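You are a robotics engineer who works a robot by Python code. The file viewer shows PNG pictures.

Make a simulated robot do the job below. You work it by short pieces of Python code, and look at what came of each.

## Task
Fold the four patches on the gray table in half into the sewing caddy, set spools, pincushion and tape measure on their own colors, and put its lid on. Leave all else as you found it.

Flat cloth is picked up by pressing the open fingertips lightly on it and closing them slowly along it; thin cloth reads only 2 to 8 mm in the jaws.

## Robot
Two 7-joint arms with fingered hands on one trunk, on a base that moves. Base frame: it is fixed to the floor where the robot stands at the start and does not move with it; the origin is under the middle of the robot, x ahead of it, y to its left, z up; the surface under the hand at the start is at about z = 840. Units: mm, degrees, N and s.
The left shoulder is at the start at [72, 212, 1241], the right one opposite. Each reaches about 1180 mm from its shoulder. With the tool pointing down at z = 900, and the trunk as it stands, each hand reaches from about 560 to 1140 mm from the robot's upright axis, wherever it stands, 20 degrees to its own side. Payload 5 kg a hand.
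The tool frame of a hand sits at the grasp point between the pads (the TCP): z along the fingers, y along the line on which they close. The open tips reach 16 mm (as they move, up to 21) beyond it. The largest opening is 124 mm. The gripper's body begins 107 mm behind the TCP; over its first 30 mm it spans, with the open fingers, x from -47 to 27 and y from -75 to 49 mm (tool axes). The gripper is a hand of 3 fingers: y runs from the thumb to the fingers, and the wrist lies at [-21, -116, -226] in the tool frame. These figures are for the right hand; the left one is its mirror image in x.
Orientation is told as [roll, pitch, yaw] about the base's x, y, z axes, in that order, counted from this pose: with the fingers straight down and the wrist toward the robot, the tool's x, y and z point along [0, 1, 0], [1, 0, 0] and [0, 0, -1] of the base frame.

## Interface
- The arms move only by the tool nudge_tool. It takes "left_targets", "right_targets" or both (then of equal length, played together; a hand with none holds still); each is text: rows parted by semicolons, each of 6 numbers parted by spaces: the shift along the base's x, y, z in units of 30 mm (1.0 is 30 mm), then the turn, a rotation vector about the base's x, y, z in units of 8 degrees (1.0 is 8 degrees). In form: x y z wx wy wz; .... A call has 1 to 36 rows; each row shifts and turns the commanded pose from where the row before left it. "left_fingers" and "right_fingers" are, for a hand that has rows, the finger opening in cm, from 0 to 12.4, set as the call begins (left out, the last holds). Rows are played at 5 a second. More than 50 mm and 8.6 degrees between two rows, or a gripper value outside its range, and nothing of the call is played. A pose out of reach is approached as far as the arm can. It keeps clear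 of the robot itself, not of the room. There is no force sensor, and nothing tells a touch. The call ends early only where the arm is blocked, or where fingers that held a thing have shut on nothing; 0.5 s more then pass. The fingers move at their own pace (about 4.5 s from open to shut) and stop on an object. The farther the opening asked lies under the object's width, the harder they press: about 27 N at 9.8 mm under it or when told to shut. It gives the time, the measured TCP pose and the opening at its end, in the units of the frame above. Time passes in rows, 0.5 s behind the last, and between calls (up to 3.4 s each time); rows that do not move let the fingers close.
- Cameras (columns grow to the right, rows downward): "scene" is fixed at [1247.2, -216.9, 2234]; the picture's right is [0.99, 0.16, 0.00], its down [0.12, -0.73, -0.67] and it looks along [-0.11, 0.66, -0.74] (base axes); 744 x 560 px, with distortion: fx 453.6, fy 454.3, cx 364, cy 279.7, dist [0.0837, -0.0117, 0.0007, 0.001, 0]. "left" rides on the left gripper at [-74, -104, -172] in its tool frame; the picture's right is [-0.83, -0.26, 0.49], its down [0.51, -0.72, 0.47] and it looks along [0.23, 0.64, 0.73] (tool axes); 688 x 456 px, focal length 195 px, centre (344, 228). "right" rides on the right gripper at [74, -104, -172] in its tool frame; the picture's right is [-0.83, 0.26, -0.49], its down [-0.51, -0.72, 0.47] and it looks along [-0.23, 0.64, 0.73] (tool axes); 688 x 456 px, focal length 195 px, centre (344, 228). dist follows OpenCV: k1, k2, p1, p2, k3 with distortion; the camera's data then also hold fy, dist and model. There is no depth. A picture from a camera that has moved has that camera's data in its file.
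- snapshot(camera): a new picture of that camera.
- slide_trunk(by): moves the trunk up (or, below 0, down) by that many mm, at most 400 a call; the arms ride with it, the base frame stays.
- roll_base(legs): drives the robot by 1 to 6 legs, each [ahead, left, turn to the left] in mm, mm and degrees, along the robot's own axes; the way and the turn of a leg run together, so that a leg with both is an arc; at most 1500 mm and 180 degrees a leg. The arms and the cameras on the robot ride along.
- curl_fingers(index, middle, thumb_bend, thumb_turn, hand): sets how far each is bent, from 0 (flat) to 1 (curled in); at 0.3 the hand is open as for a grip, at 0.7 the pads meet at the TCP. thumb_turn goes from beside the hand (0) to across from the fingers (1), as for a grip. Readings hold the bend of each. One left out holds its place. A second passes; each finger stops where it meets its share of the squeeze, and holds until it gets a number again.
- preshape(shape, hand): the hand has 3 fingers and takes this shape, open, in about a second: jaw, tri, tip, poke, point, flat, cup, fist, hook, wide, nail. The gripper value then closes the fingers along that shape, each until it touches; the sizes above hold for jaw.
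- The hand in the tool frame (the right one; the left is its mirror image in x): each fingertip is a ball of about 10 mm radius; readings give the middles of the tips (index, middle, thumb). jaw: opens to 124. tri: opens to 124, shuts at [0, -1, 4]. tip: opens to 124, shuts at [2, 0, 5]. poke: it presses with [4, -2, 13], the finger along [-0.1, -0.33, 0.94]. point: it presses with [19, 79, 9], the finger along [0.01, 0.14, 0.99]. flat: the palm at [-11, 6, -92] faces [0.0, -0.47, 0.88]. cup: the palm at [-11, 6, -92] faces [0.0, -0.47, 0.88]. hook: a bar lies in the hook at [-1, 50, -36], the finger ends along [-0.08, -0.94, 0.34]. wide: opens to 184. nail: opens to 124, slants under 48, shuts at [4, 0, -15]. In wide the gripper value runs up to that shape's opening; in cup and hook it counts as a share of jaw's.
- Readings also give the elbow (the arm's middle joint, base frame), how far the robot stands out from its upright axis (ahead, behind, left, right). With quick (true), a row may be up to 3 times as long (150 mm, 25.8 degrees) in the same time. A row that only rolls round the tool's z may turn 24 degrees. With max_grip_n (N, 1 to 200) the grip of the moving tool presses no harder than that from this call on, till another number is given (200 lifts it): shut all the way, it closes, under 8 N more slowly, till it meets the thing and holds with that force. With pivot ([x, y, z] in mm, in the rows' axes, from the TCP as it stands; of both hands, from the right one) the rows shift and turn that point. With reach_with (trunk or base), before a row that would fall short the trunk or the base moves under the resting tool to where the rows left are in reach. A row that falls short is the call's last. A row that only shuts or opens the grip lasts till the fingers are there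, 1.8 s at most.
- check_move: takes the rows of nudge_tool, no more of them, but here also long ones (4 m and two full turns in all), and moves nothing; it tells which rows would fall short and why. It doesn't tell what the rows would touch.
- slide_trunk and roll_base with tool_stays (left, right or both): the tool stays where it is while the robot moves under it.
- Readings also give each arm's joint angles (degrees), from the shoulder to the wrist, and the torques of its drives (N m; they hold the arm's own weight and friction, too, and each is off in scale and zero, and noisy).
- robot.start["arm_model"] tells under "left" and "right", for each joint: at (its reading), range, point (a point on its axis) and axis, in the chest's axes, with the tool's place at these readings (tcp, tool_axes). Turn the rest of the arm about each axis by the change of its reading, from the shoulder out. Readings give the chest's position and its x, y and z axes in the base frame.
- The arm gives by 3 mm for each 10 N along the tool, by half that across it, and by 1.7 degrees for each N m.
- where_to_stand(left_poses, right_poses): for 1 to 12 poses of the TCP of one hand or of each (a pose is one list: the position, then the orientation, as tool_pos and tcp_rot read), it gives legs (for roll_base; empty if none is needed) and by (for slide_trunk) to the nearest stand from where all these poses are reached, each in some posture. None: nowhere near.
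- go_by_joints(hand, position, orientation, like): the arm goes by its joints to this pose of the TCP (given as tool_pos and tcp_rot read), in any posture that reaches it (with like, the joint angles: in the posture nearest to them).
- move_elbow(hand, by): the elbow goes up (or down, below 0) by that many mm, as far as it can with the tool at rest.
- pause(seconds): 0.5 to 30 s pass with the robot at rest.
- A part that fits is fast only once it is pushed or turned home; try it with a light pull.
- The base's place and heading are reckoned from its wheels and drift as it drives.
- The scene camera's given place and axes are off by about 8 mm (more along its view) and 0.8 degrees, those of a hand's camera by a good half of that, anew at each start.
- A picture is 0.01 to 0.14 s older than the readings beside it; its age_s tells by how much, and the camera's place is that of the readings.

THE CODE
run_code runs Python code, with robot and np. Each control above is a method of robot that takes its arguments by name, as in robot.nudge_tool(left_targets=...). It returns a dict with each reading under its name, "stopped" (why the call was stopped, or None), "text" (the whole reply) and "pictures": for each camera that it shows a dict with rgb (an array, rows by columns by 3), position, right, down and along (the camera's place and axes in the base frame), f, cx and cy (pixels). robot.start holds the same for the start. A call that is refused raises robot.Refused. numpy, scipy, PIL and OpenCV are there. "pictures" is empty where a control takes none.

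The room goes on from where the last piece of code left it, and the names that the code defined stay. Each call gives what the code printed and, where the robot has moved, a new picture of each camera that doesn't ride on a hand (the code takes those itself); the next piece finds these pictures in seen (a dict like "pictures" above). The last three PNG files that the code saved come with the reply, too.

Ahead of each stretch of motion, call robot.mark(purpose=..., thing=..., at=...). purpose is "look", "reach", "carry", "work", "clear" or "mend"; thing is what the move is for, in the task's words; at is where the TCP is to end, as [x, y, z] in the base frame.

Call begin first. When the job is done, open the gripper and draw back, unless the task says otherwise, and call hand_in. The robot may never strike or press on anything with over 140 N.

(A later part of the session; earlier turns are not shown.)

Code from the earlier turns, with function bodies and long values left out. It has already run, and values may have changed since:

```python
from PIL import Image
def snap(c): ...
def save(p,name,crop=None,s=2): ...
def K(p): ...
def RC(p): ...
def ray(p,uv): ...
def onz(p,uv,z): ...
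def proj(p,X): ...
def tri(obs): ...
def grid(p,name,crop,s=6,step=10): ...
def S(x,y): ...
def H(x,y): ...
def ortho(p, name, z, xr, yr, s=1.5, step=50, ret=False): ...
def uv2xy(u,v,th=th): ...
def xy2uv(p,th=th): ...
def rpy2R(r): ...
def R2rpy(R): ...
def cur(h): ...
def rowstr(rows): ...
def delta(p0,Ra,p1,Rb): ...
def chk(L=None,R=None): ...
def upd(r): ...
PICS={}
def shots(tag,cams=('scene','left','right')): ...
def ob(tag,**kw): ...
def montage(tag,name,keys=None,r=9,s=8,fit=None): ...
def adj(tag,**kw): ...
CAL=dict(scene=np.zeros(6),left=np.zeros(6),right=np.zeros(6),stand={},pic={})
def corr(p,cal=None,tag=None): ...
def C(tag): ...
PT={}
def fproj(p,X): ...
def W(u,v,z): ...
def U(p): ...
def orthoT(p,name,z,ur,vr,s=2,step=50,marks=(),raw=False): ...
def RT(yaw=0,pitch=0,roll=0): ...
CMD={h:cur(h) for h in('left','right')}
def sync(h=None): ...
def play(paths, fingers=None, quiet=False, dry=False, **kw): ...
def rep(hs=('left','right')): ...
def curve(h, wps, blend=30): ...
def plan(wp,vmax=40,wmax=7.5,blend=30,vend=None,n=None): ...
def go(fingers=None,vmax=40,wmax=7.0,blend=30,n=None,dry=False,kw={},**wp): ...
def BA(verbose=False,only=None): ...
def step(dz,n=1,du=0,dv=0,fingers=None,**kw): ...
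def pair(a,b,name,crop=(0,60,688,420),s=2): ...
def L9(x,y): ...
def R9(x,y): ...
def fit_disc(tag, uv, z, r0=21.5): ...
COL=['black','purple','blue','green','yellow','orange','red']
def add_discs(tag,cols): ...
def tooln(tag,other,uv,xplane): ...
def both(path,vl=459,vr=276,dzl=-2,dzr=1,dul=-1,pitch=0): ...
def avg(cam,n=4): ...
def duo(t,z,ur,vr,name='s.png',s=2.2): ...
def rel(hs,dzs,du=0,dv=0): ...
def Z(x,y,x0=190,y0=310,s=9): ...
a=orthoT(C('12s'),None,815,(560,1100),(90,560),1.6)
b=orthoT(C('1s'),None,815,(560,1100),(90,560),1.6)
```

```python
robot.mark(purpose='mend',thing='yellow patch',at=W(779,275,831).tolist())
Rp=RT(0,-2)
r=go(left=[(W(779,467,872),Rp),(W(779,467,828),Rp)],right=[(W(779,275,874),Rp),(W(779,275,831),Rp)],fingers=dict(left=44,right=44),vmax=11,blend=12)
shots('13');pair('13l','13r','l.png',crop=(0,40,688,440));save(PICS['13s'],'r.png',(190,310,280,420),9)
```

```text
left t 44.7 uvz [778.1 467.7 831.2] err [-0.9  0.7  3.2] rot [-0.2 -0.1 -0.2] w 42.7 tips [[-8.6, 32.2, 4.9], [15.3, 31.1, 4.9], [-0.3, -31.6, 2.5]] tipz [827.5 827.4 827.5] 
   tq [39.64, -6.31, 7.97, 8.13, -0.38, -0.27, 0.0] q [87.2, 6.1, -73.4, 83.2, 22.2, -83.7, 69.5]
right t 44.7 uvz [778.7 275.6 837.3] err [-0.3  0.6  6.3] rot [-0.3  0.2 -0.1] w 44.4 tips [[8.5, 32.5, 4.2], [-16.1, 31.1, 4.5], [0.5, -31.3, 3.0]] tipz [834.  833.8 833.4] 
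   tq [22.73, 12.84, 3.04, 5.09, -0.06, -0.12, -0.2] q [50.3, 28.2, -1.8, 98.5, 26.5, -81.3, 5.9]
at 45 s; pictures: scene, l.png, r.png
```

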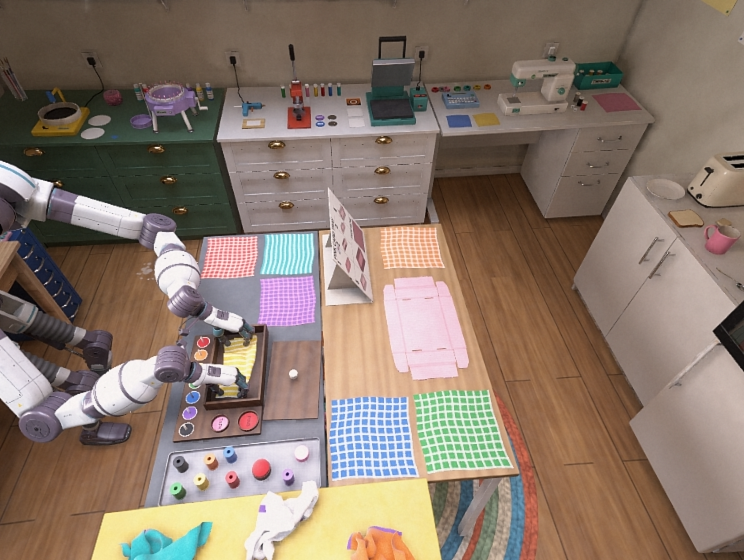

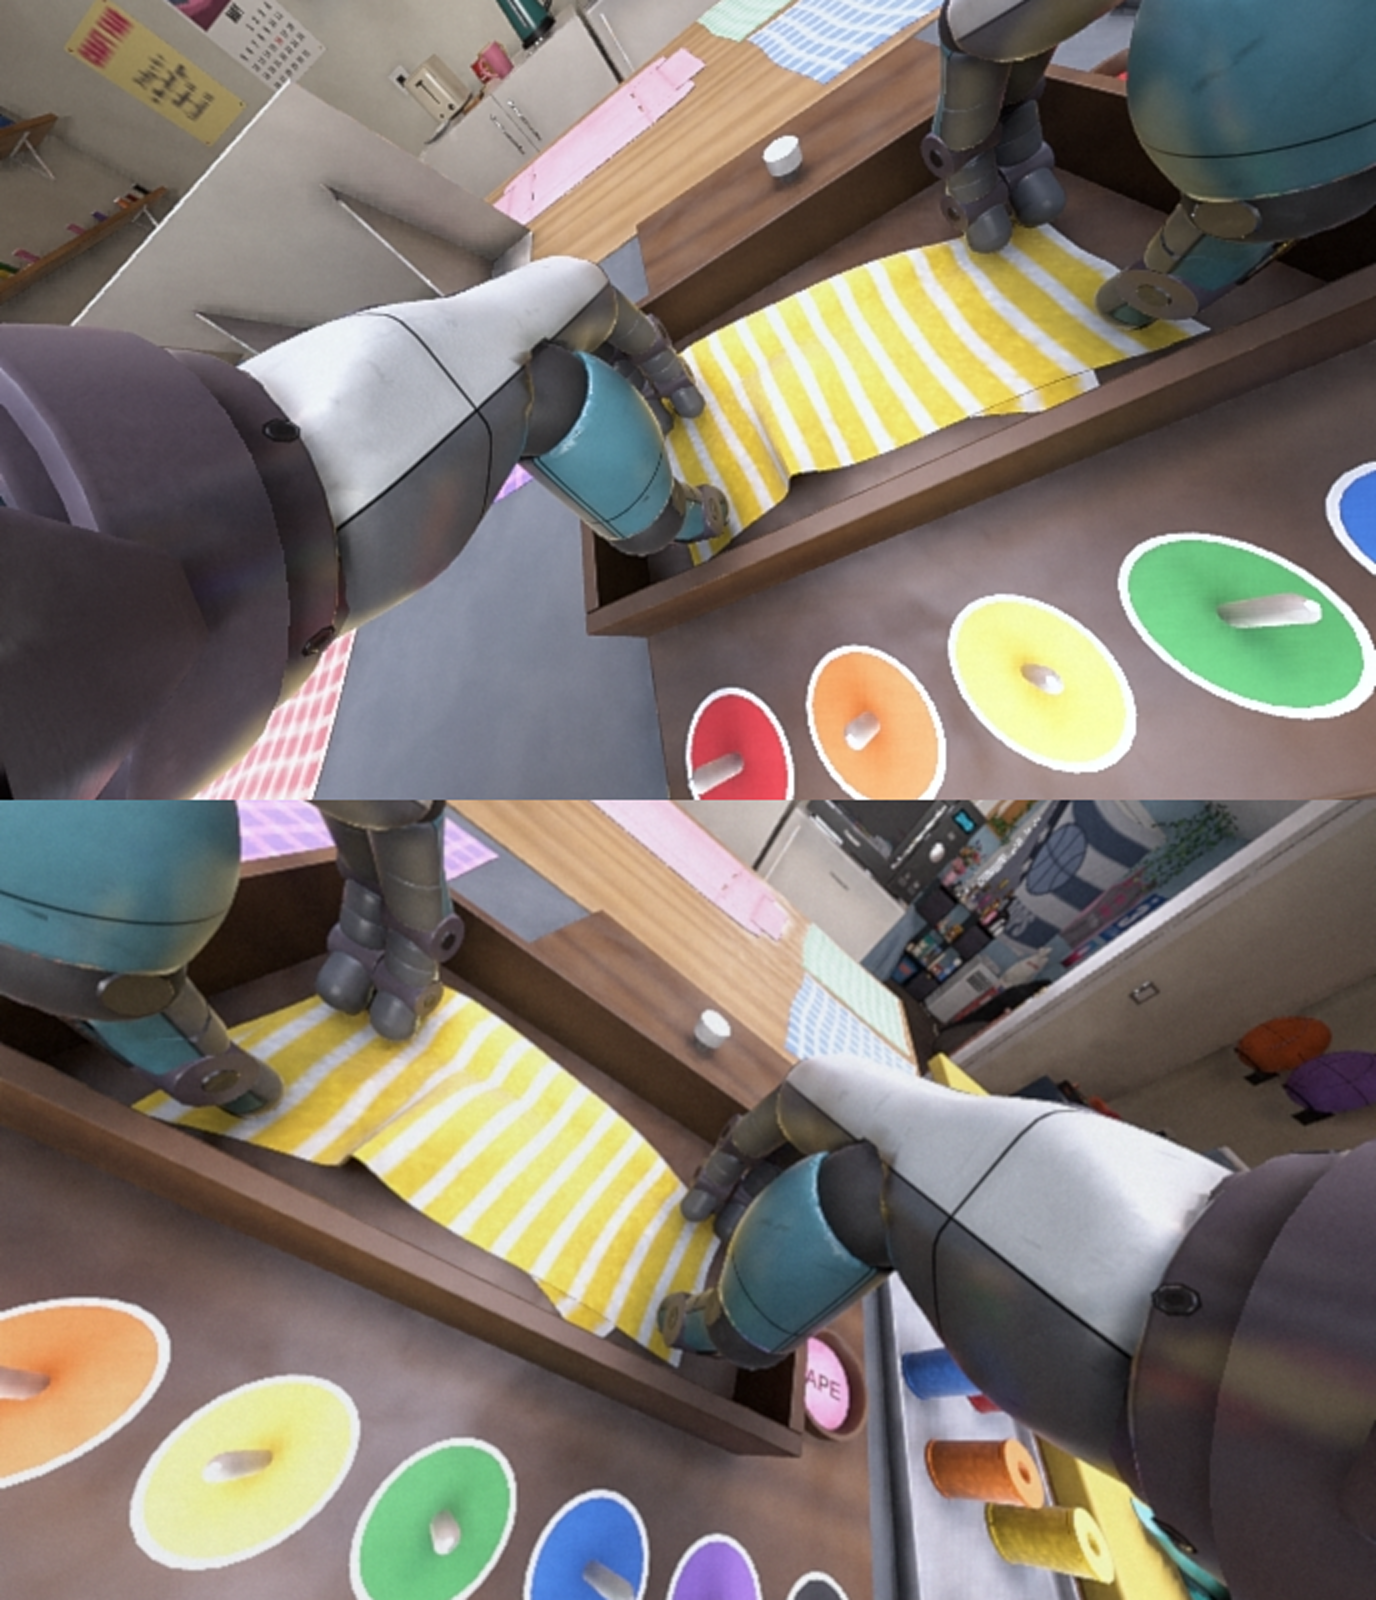

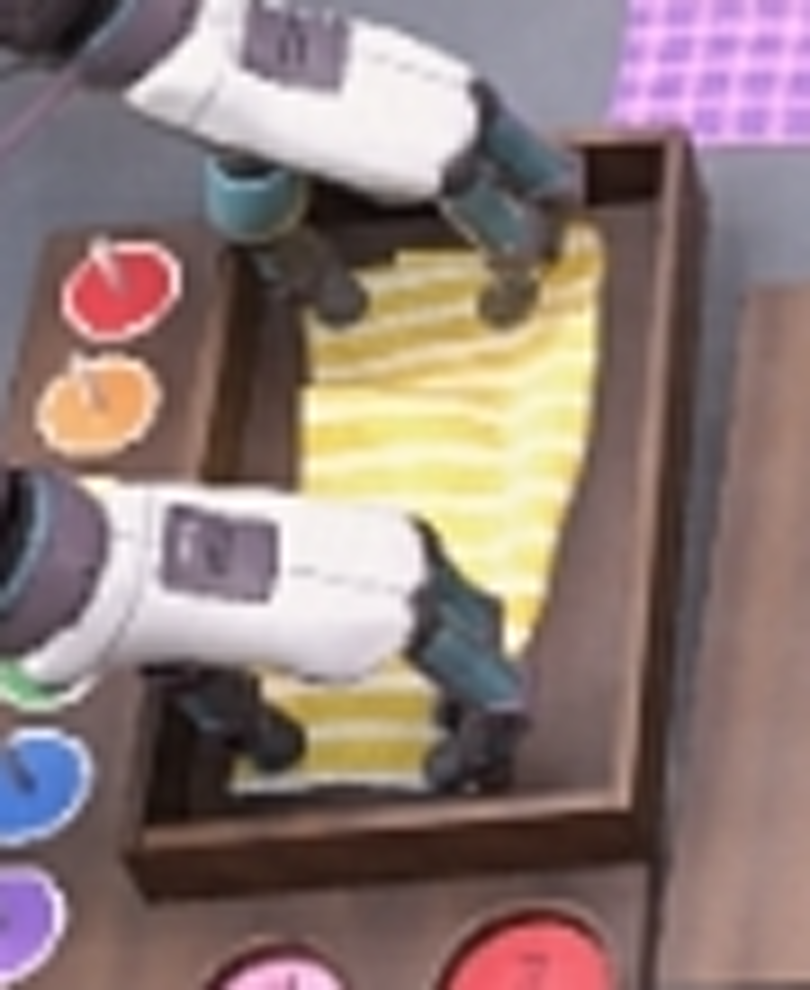

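```python
robot.mark(purpose='mend',thing='yellow patch',at=W(803,275,833).tolist())
du=[2.7*(i+1) for i in range(9)]+[24.5,24.7,24.8]
r=play({'left':[(CMD['left'][0]+W(d,0,-0.5*min(1,d/8)),CMD['left'][1]) for d in du],'right':[(CMD['right'][0]+W(d,0,1.5*min(1,d/8)),CMD['right'][1]) for d in du]},dict(left=0,right=0))
shots('14');pair('14l','14r','l.png',crop=(0,40,688,440));save(PICS['14s'],'r.png',(190,310,280,420),9)
```

```text
left t 47.8 uvz [802.1 466.8 830.7] err [-1.7 -0.2  3.2] rot [-0.2 -0.1 -0.2] w 0.0 tips [[-9.6, 2.5, 5.4], [15.5, 1.7, 2.4], [-0.6, -16.6, 3.4]] tipz [825.4 828.3 826.7] 
   tq [40.93, -4.64, 7.69, 8.53, -0.84, -0.02, 0.13] q [88.2, 5.0, -73.3, 78.9, 23.0, -81.0, 68.0]
right t 47.8 uvz [802.6 275.5 836.5] err [-1.2  0.5  4. ] rot [-0.3  0.2 -0. ] w 0.0 tips [[7.8, -2.0, 3.1], [-17.1, -2.7, 1.8], [-1.1, -20.4, 2.4]] tipz [833.3 834.7 833.5] 
   tq [27.6, 13.53, 5.76, 8.21, -0.51, 0.9, -0.17] q [53.1, 27.5, -3.0, 94.4, 26.2, -80.0, 5.0]
at 48 s; pictures: scene, l.png, r.png
```

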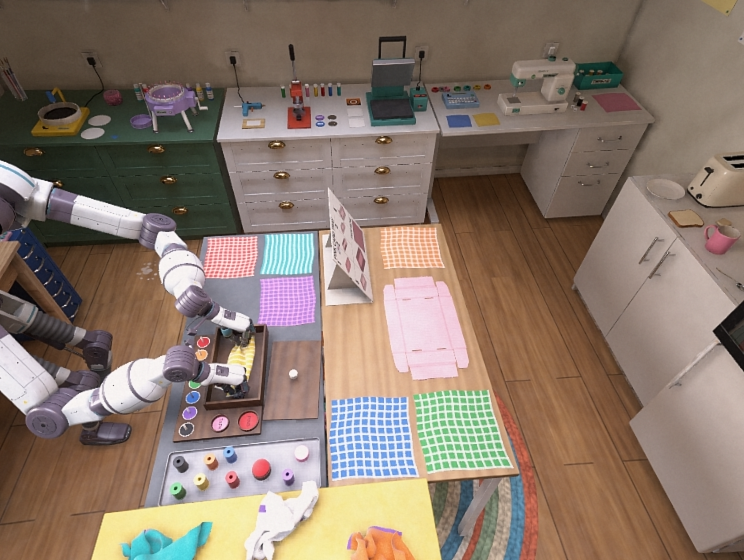

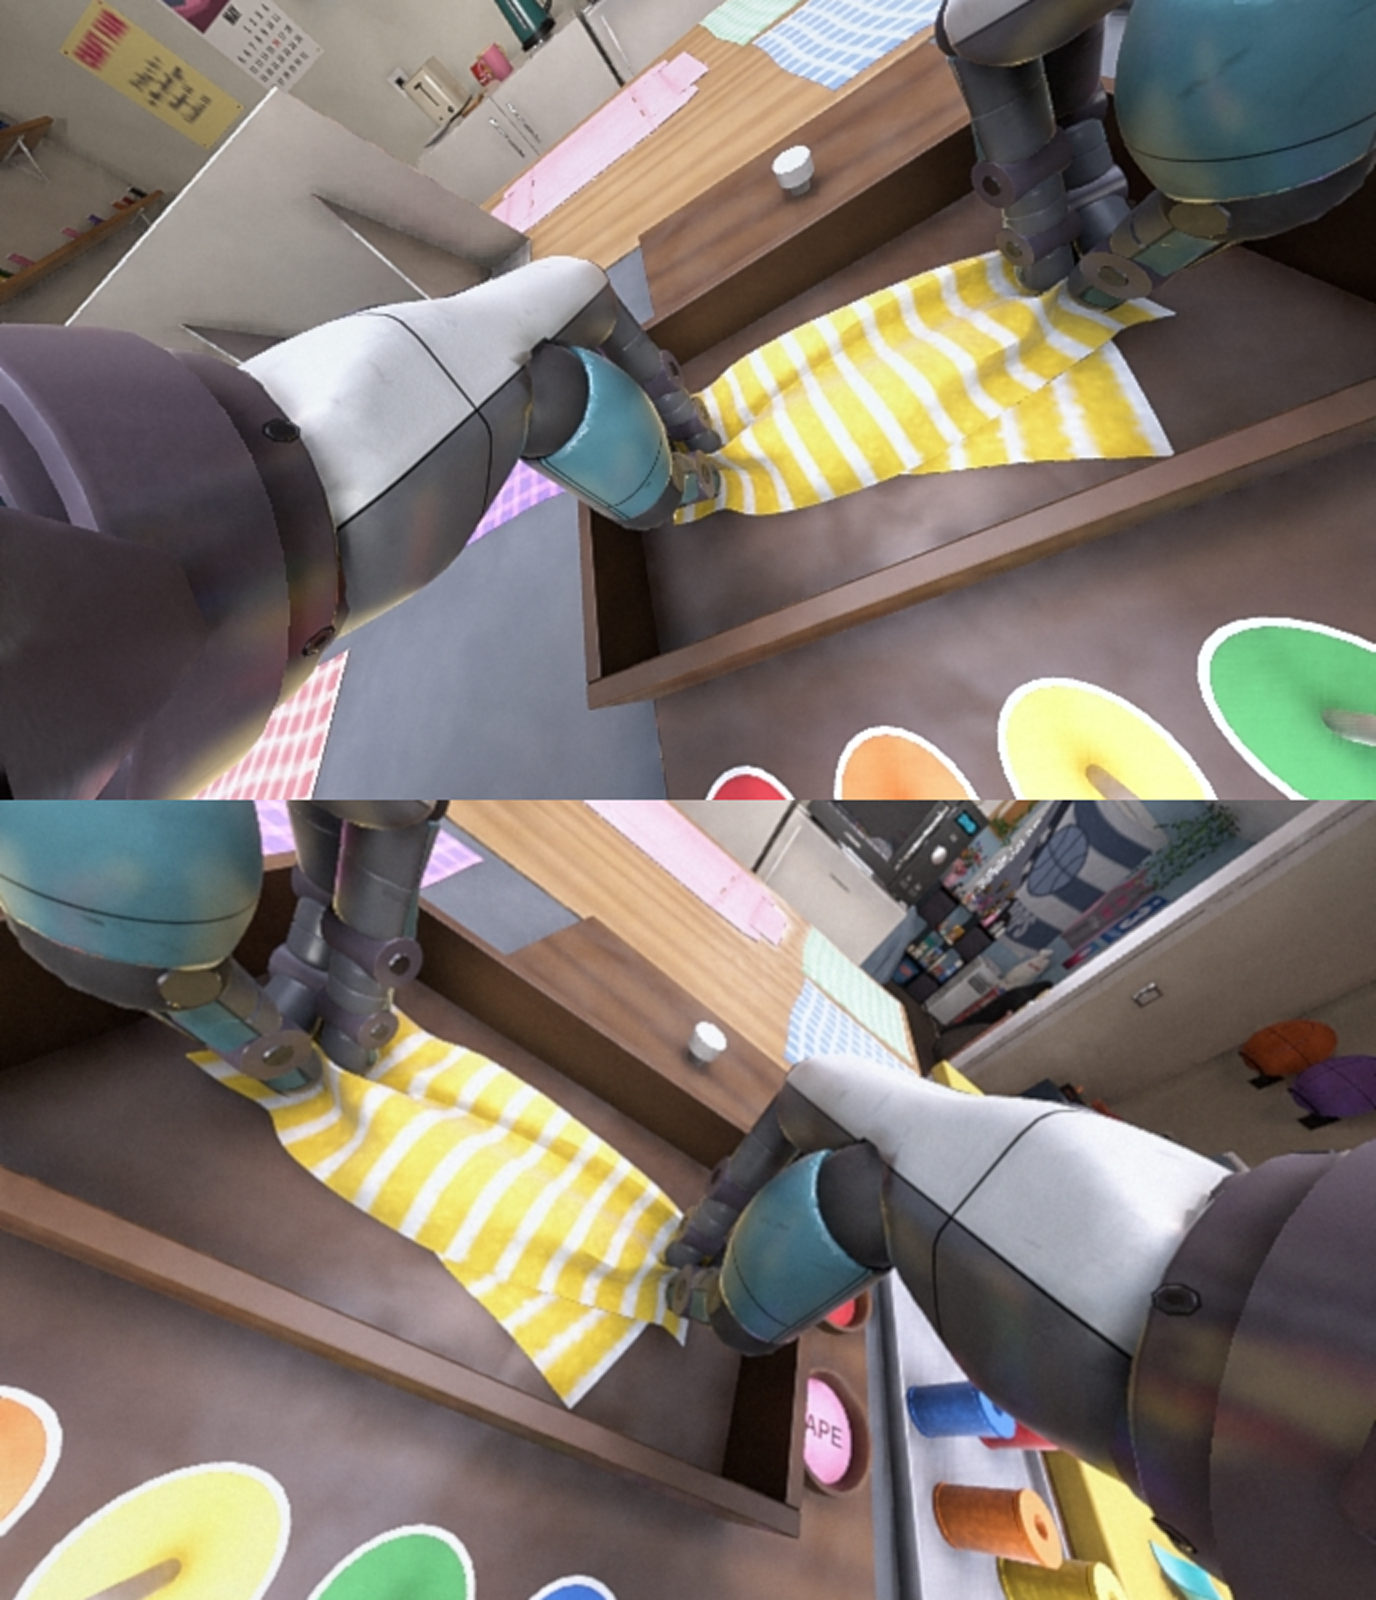

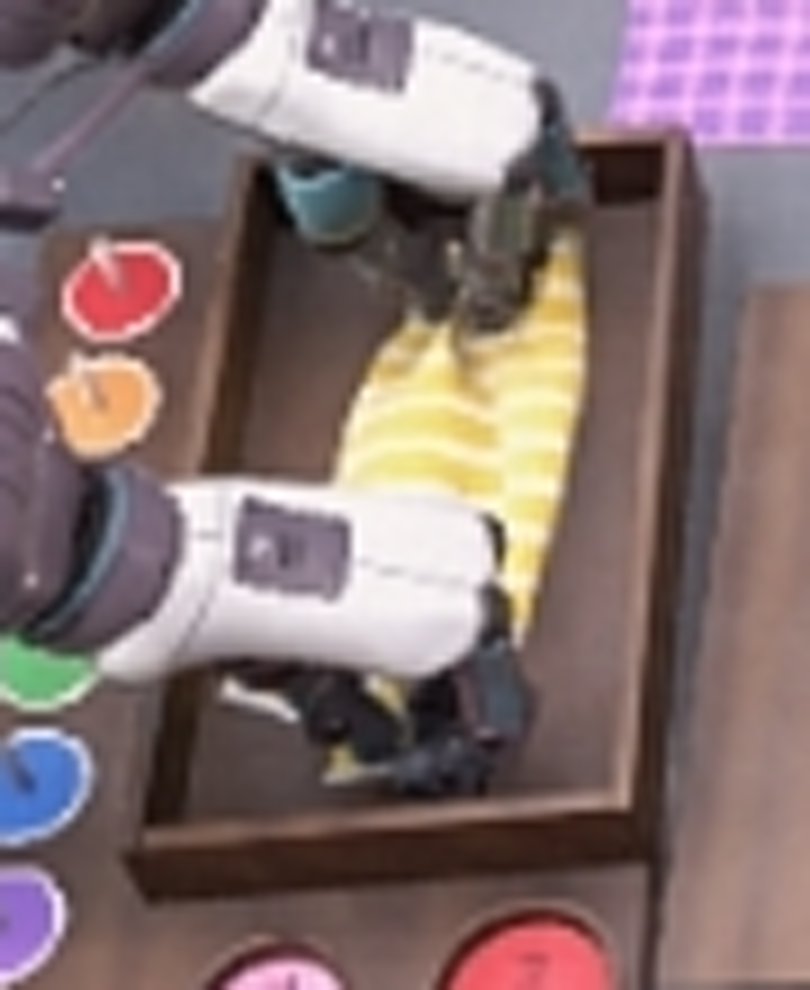

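```python
robot.mark(purpose='mend',thing='yellow patch',at=W(810,273,915).tolist())
r=go(left=[(W(804,467,850),RT(0,-1)),(W(812,469,912),RT(0,0))],right=[(W(804,275,853),RT(0,-1)),(W(812,273,915),RT(0,0))],vmax=16)
shots('15');pair('15l','15r','l.png',crop=(0,40,688,440));save(PICS['15s'],'r.png',(190,310,280,420),9)
```

```text
left t 49.7 uvz [811.8 468.7 910.6] err [-0.2 -0.3 -1.4] rot [ 0.1 -0.3 -0.1] w 0.0 tips [[-8.8, 3.5, 5.0], [15.8, 0.2, 3.3], [-0.4, -15.7, 4.0]] tipz [905.6 907.3 906.5] 
   tq [47.63, -4.55, 10.85, 10.09, -1.03, -0.18, 0.04] q [93.1, 4.6, -69.5, 80.0, 28.5, -86.9, 64.8]
right t 49.7 uvz [812.5 272.8 913. ] err [ 0.5 -0.2 -2. ] rot [-0.1 -0.1 -0. ] w 0.0 tips [[7.8, -2.0, 3.1], [-14.0, -3.1, 3.5], [-1.4, -19.1, 2.9]] tipz [909.9 909.5 910.1] 
   tq [35.96, 13.79, 8.12, 9.68, -0.45, 1.35, -0.11] q [60.0, 28.7, -3.6, 95.1, 28.1, -88.6, 5.7]
at 50 s; pictures: scene, l.png, r.png
```

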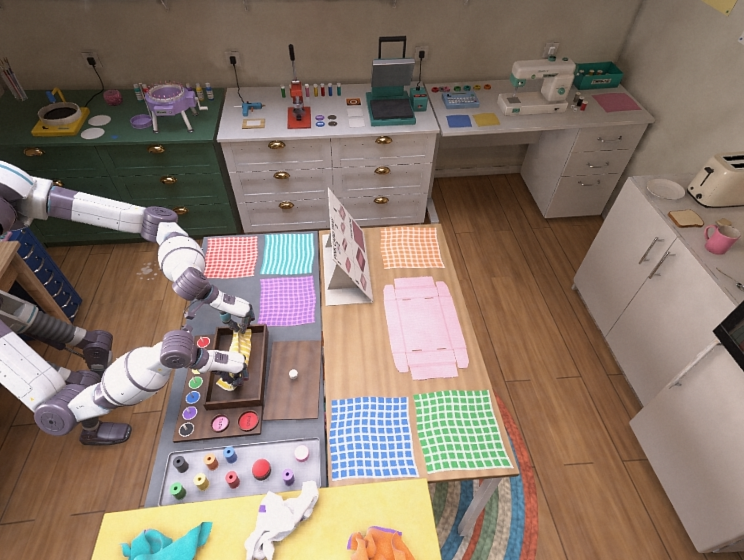

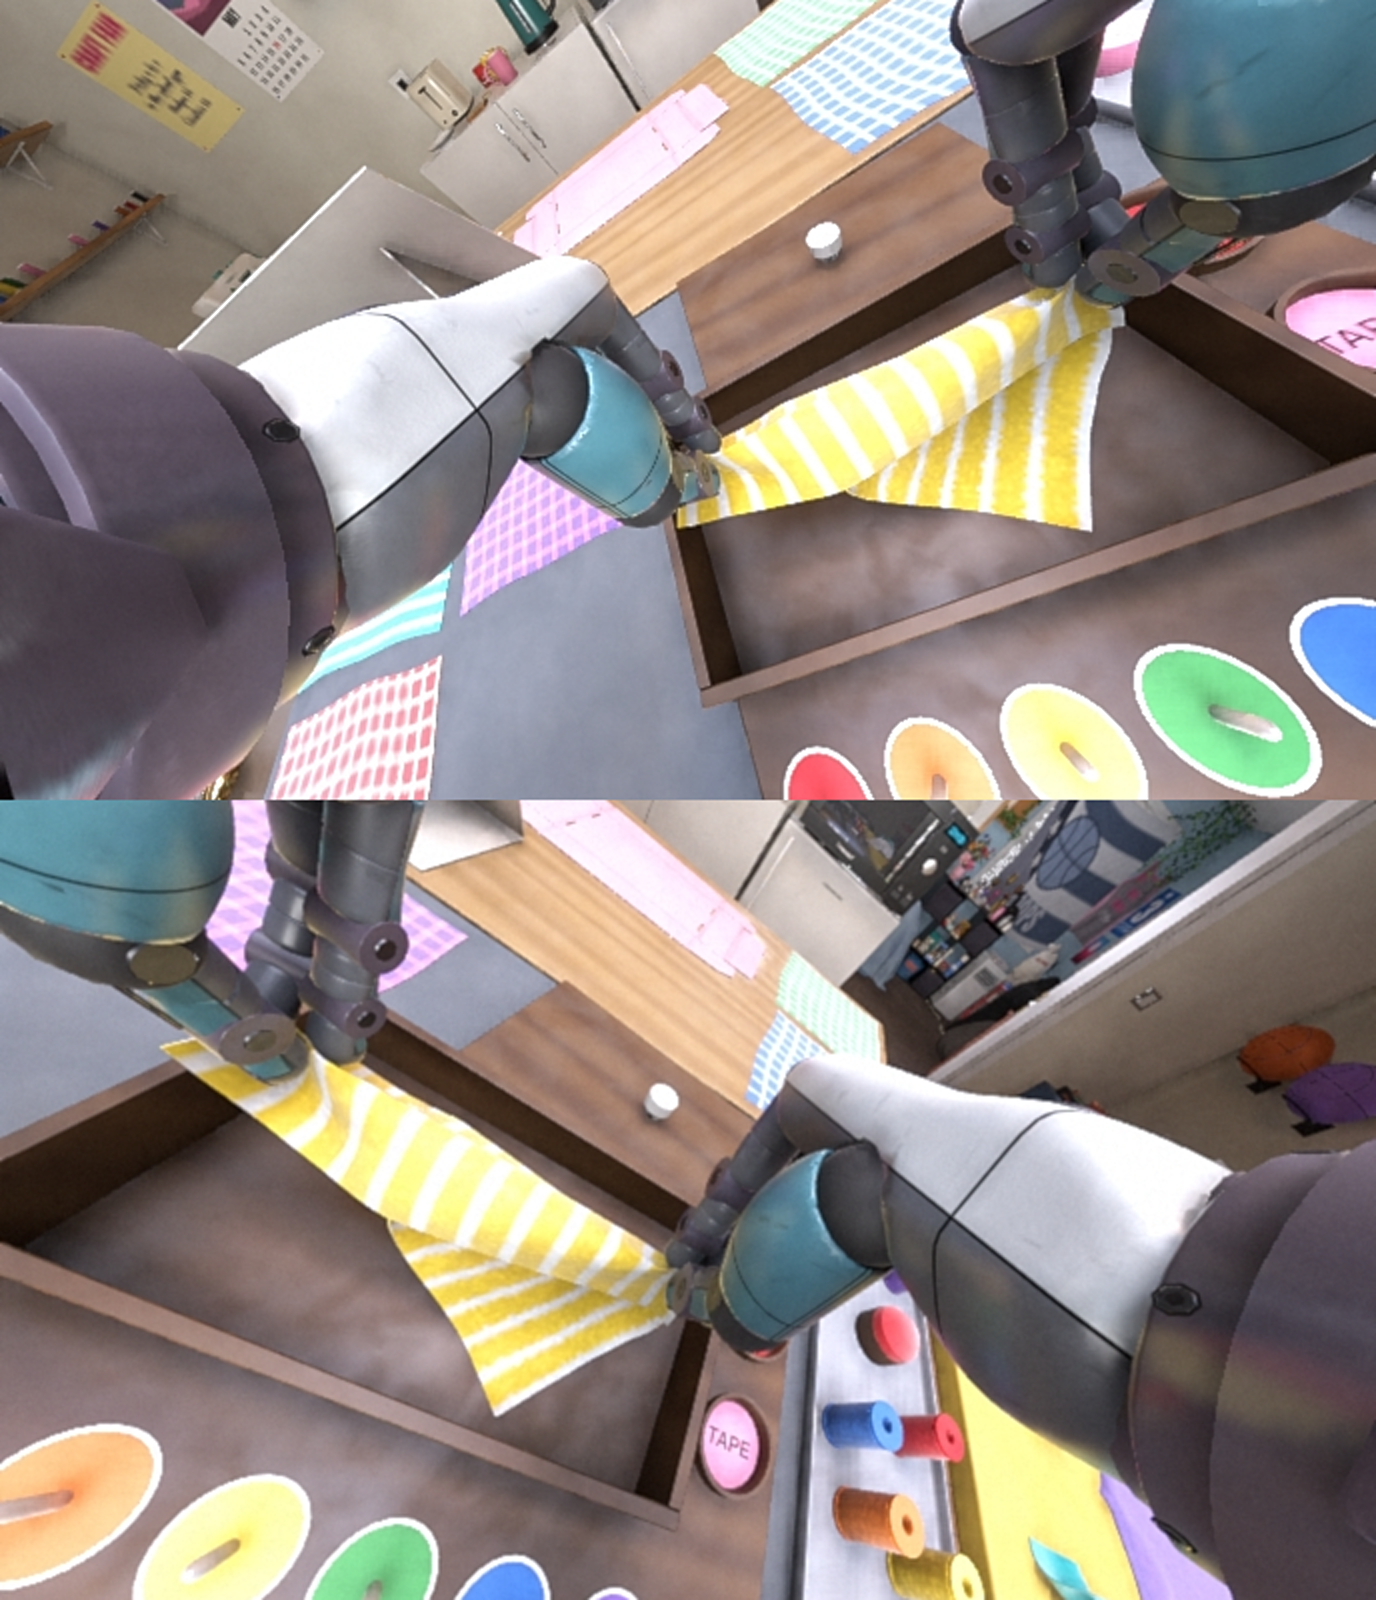

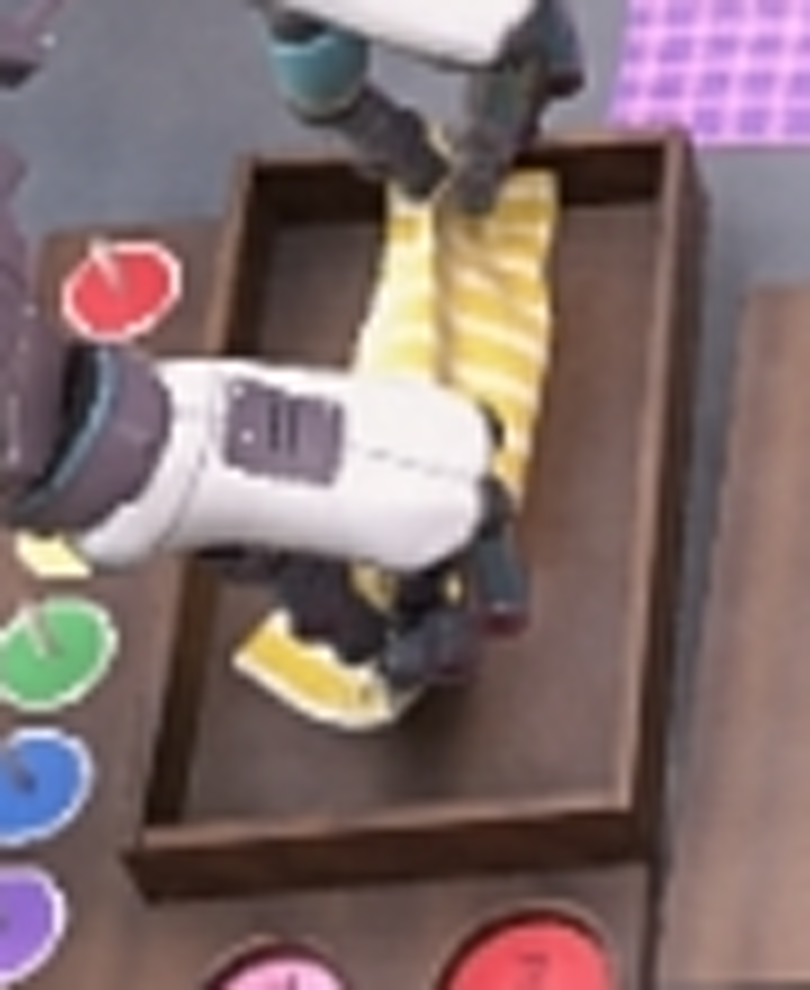

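```python
save(avg('scene',6),'s.png',(210,315,270,400),14)
save(avg('right',4),'r.png',(60,120,360,360),4.5);save(avg('left',4),'l.png',(320,160,600,330),4.5)
```

```text
at 50 s; pictures: s.png, r.png, l.png
```

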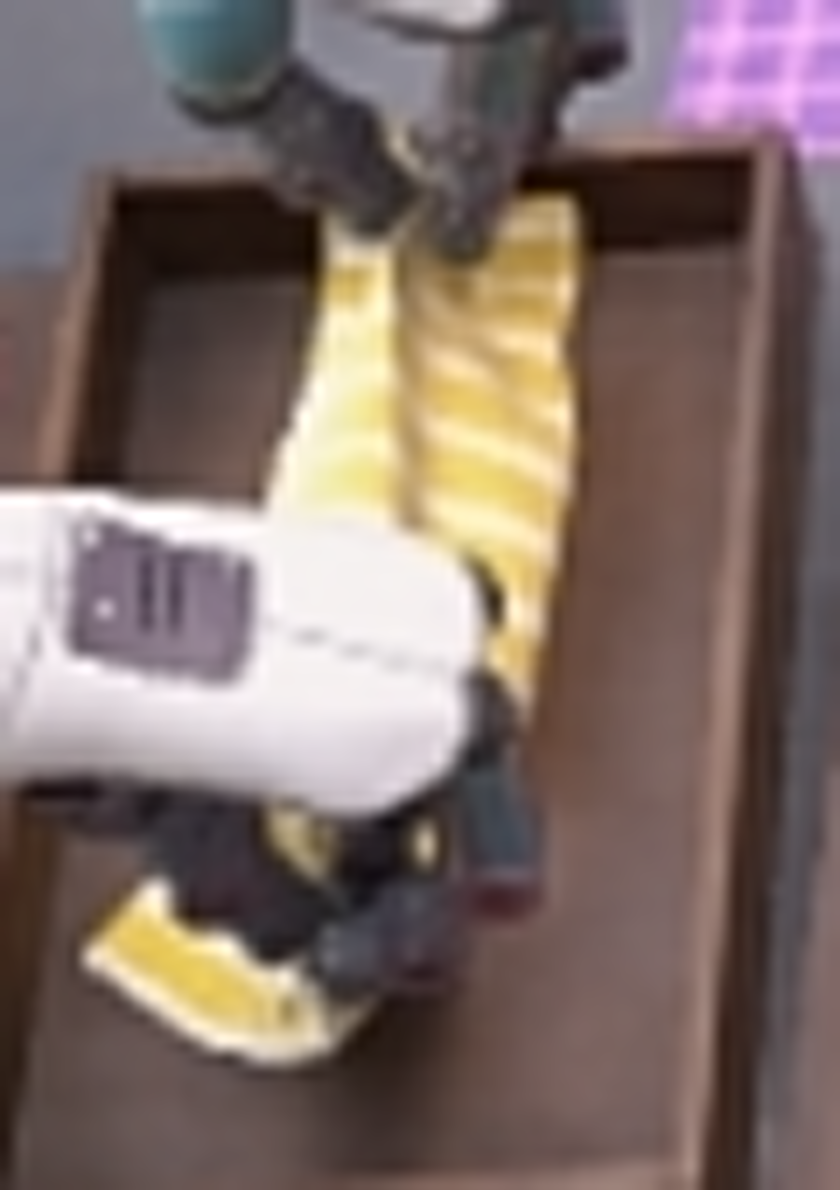

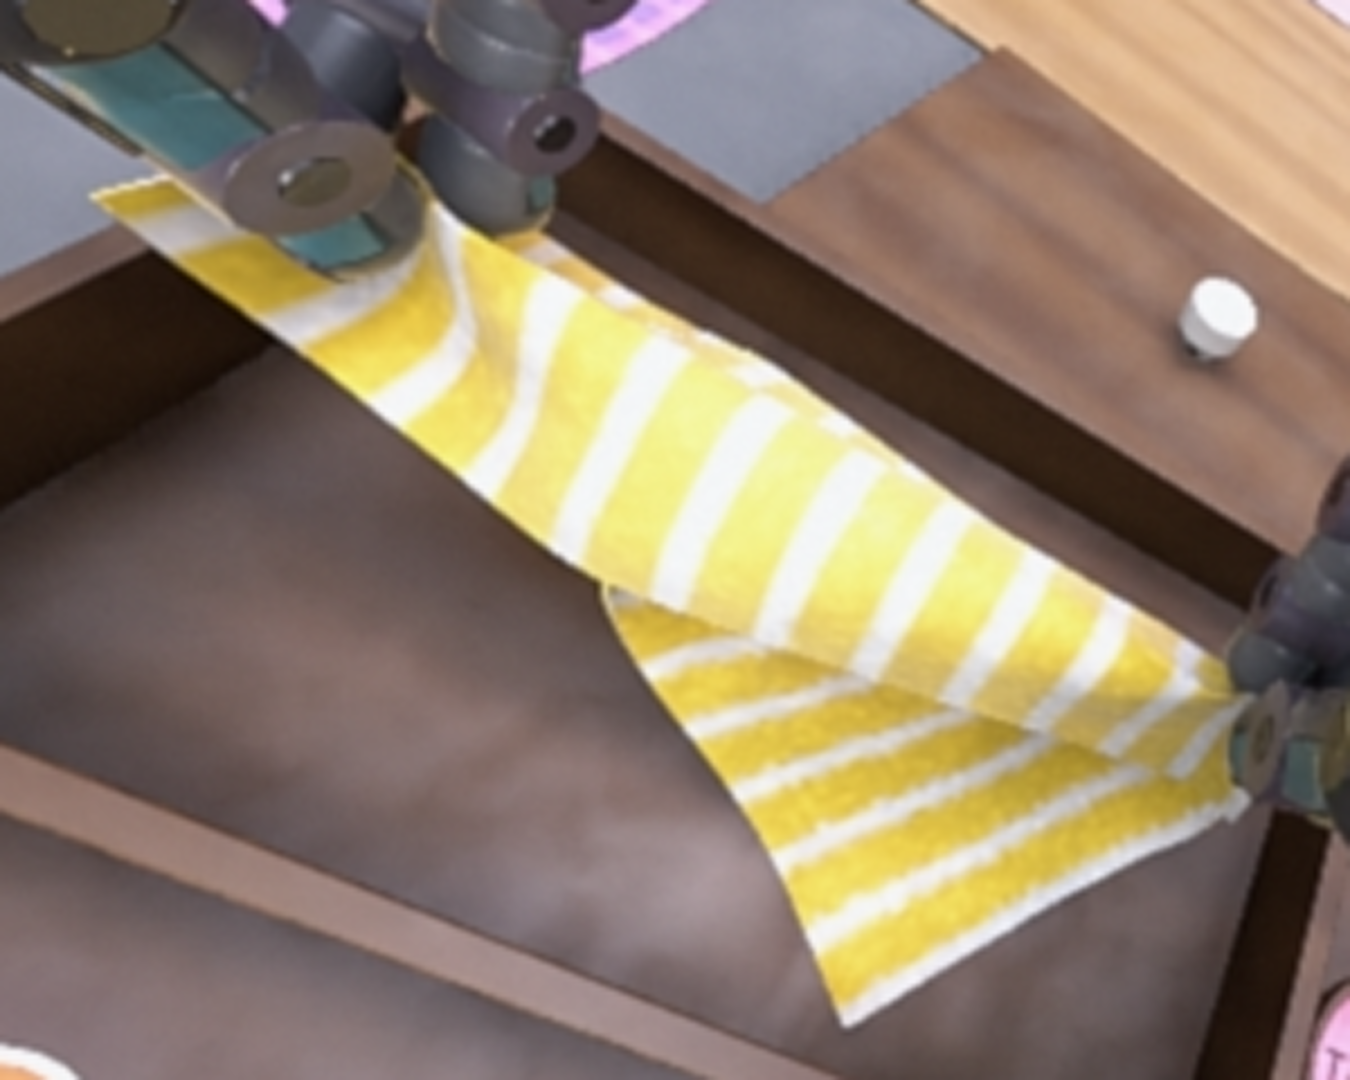

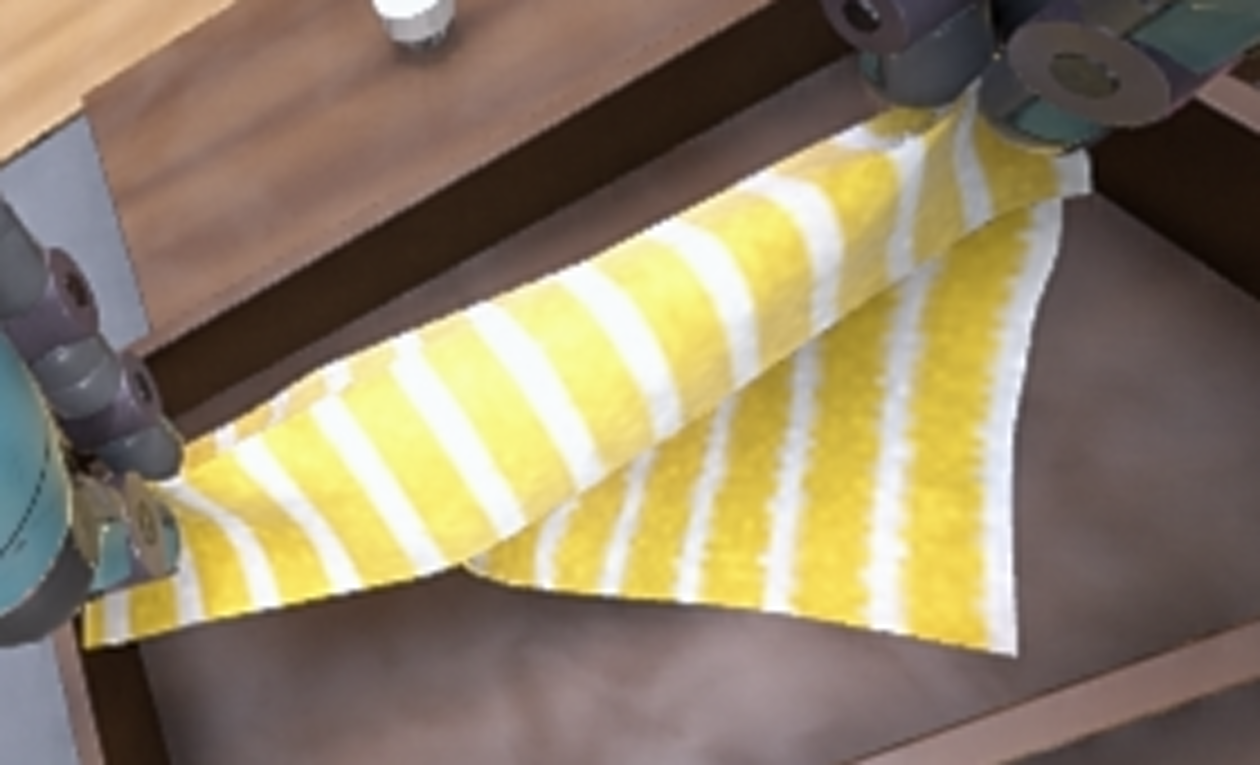

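```python
robot.mark(purpose='mend',thing='yellow patch',at=W(795,213,1010).tolist())
r=go(left=[(W(805,455,975),RT()),(W(795,411,1007),RT())],right=[(W(805,257,978),RT()),(W(795,213,1010),RT())],vmax=18)
def look(t,z=None,crop=(190,300,280,420)):
    shots(t);pair(t+'l',t+'r','l.png',crop=(0,40,688,440));save(PICS[t+'s'],'r.png',crop,8)
    for h in'lr':CAL['pic'].setdefault(t+h,CAL['pic']['9'+h])
look('16')
```

```text
left t 52.1 uvz [ 795.6  410.7 1005.6] err [ 0.6 -0.3 -1.4] rot [ 0.2 -0.3  0. ] w 0.0 tips [[-8.8, 3.5, 5.0], [15.8, 0.2, 3.3], [-0.4, -15.7, 4.0]] tipz [1000.6 1002.3 1001.5] 
   tq [47.45, -3.52, 10.98, 8.07, -1.15, -0.29, 0.05] q [100.8, -1.5, -69.1, 77.6, 33.2, -92.9, 66.5]
right t 52.1 uvz [ 794.9  213.2 1008.8] err [-0.1  0.2 -1.2] rot [-0.  -0.2  0.1] w 0.0 tips [[7.8, -2.0, 3.1], [-14.0, -3.1, 3.5], [-1.4, -19.1, 2.9]] tipz [1005.7 1005.3 1005.8] 
   tq [35.16, 17.34, 7.57, 9.25, -0.7, 1.3, -0.13] q [65.6, 33.7, 0.1, 95.8, 33.7, -96.2, 3.2]
at 52 s; pictures: scene, l.png, r.png
```

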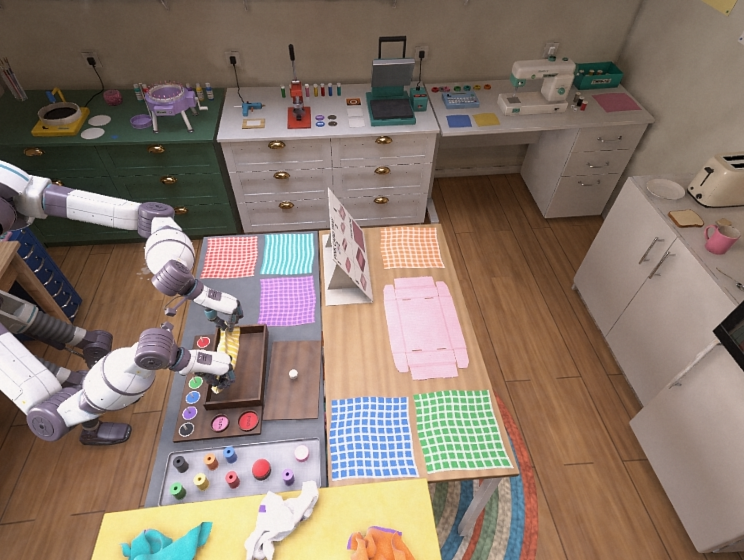

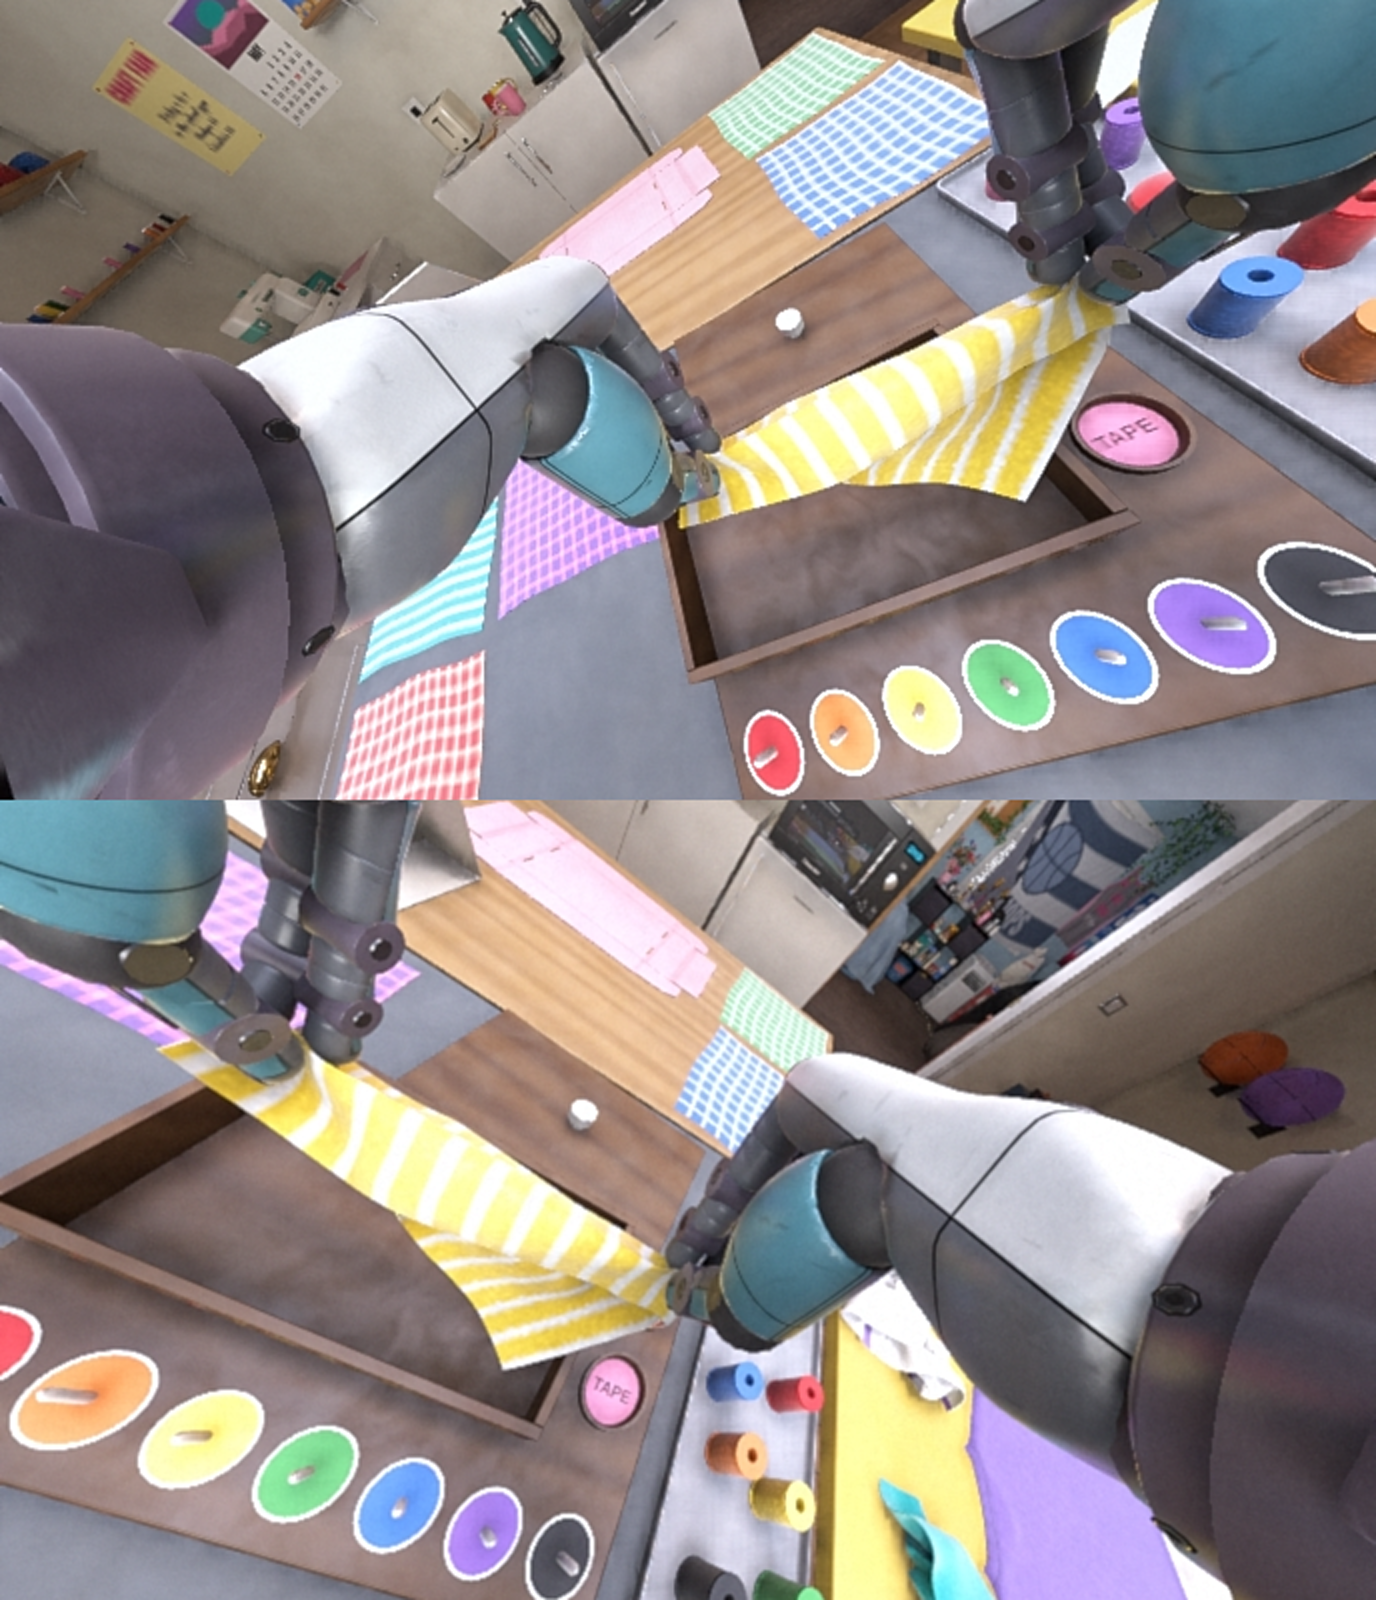

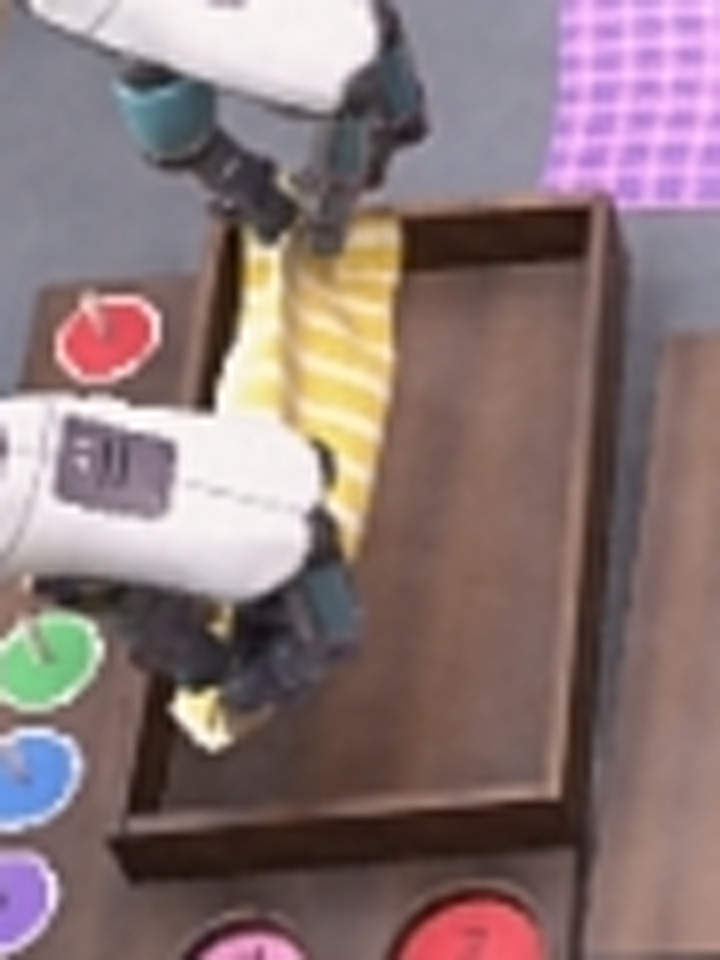

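```python
def T3(t,l=None,r=None,s=None,x0=190,y0=300,sc=8):
    o=[]
    if l:o.append((C(t+'l'),L9(*l)))
    if r:o.append((C(t+'r'),R9(*r)))
    if s:o.append((C(t+'s'),Z(*s,x0,y0,sc)))
    X,e=tri(o);return U(X),np.round(e,1).tolist()
print('BR',T3('16',(1026,502),(502,1370)),T3('16',(1026,502),(502,1370),(170,707)))
print('TL',T3('16',(680,528),(158,1049)))
print('TR',T3('16',(1130,322),None,(215,715)),T3('16',(1130,322),None,(205,690)))
for h in'lr':CAL['pic']['15'+h]=CAL['pic']['9'+h]
print('BR15',T3('15',(1092,531),(497,1416)))
for z in(900,920,940,960):print(z,U(onz(C('16s'),Z(400,218,190,300,8),z)),U(onz(C('16s'),Z(355,560,190,300,8),z)),U(onz(C('16s'),Z(218,752,190,300,8),z)))
```

```text
BR (array([732.5, 262.8, 872.5]), [[0.6, 0.7], [0.4, -0.7]]) (array([730.8, 263.4, 879.1]), [[2.0, 0.9], [-0.1, -0.1], [0.5, -0.3]])
TL (array([ 761.8,  429.1, 1002.4]), [[-0.1, -0.3], [-0.4, 0.3]])
TR (array([771.7, 204.9, 968.4]), [[-4.7, -1.0], [-1.0, 0.5]]) (array([768.8, 210.7, 977.1]), [[-5.5, -1.2], [-1.1, 0.6]])
BR15 (array([723.3, 315.8, 815.4]), [[-0.6, -0.7], [-0.3, 0.7]])
900 [803.9 483.6 900. ] [801.7 310.6 900. ] [757.2 228.8 900. ]
920 [809.1 468.7 920. ] [806.9 298.3 920. ] [763.1 217.8 920. ]
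940 [814.4 453.8 940. ] [812.2 286.  940. ] [769.  206.7 940. ]
960 [819.6 438.8 960. ] [817.4 273.7 960. ] [774.9 195.6 960. ]
at 52 s; pictures: none, as the robot has not moved
```

```python
robot.mark(purpose='mend',thing='yellow patch',at=W(815,270,878).tolist())
r=go(left=[(W(*p),RT()) for p in[(802,401,945),(824,440,895),(803,467,862)]],right=[(W(*p),RT()) for p in[(802,203,948),(836,244,912),(815,270,878)]],vmax=14,blend=20)
look('17');duo('17',814,(690,900),(200,540))
```

```text
left t 56.1 uvz [803.3 466.9 860.5] err [ 0.3 -0.1 -1.5] rot [ 0.1 -0.3 -0.1] w 0.0 tips [[-8.8, 3.5, 5.0], [15.8, 0.2, 3.3], [-0.4, -15.7, 4.0]] tipz [855.5 857.2 856.4] 
   tq [46.28, -4.73, 11.27, 8.1, -1.04, -0.41, 0.01] q [93.6, 5.8, -76.7, 79.4, 30.2, -82.1, 70.0]
right t 56.1 uvz [814.6 269.7 875.9] err [-0.4 -0.3 -2.1] rot [ 0.  -0.1  0. ] w 0.0 tips [[7.8, -2.0, 3.1], [-14.0, -3.1, 3.5], [-1.4, -19.1, 2.9]] tipz [872.8 872.4 873. ] 
   tq [36.18, 15.96, 8.29, 11.22, -0.31, 1.09, -0.12] q [57.6, 27.7, -3.0, 93.2, 27.1, -85.0, 4.4]
at 56 s; pictures: scene, l.png, r.png, s.png
```

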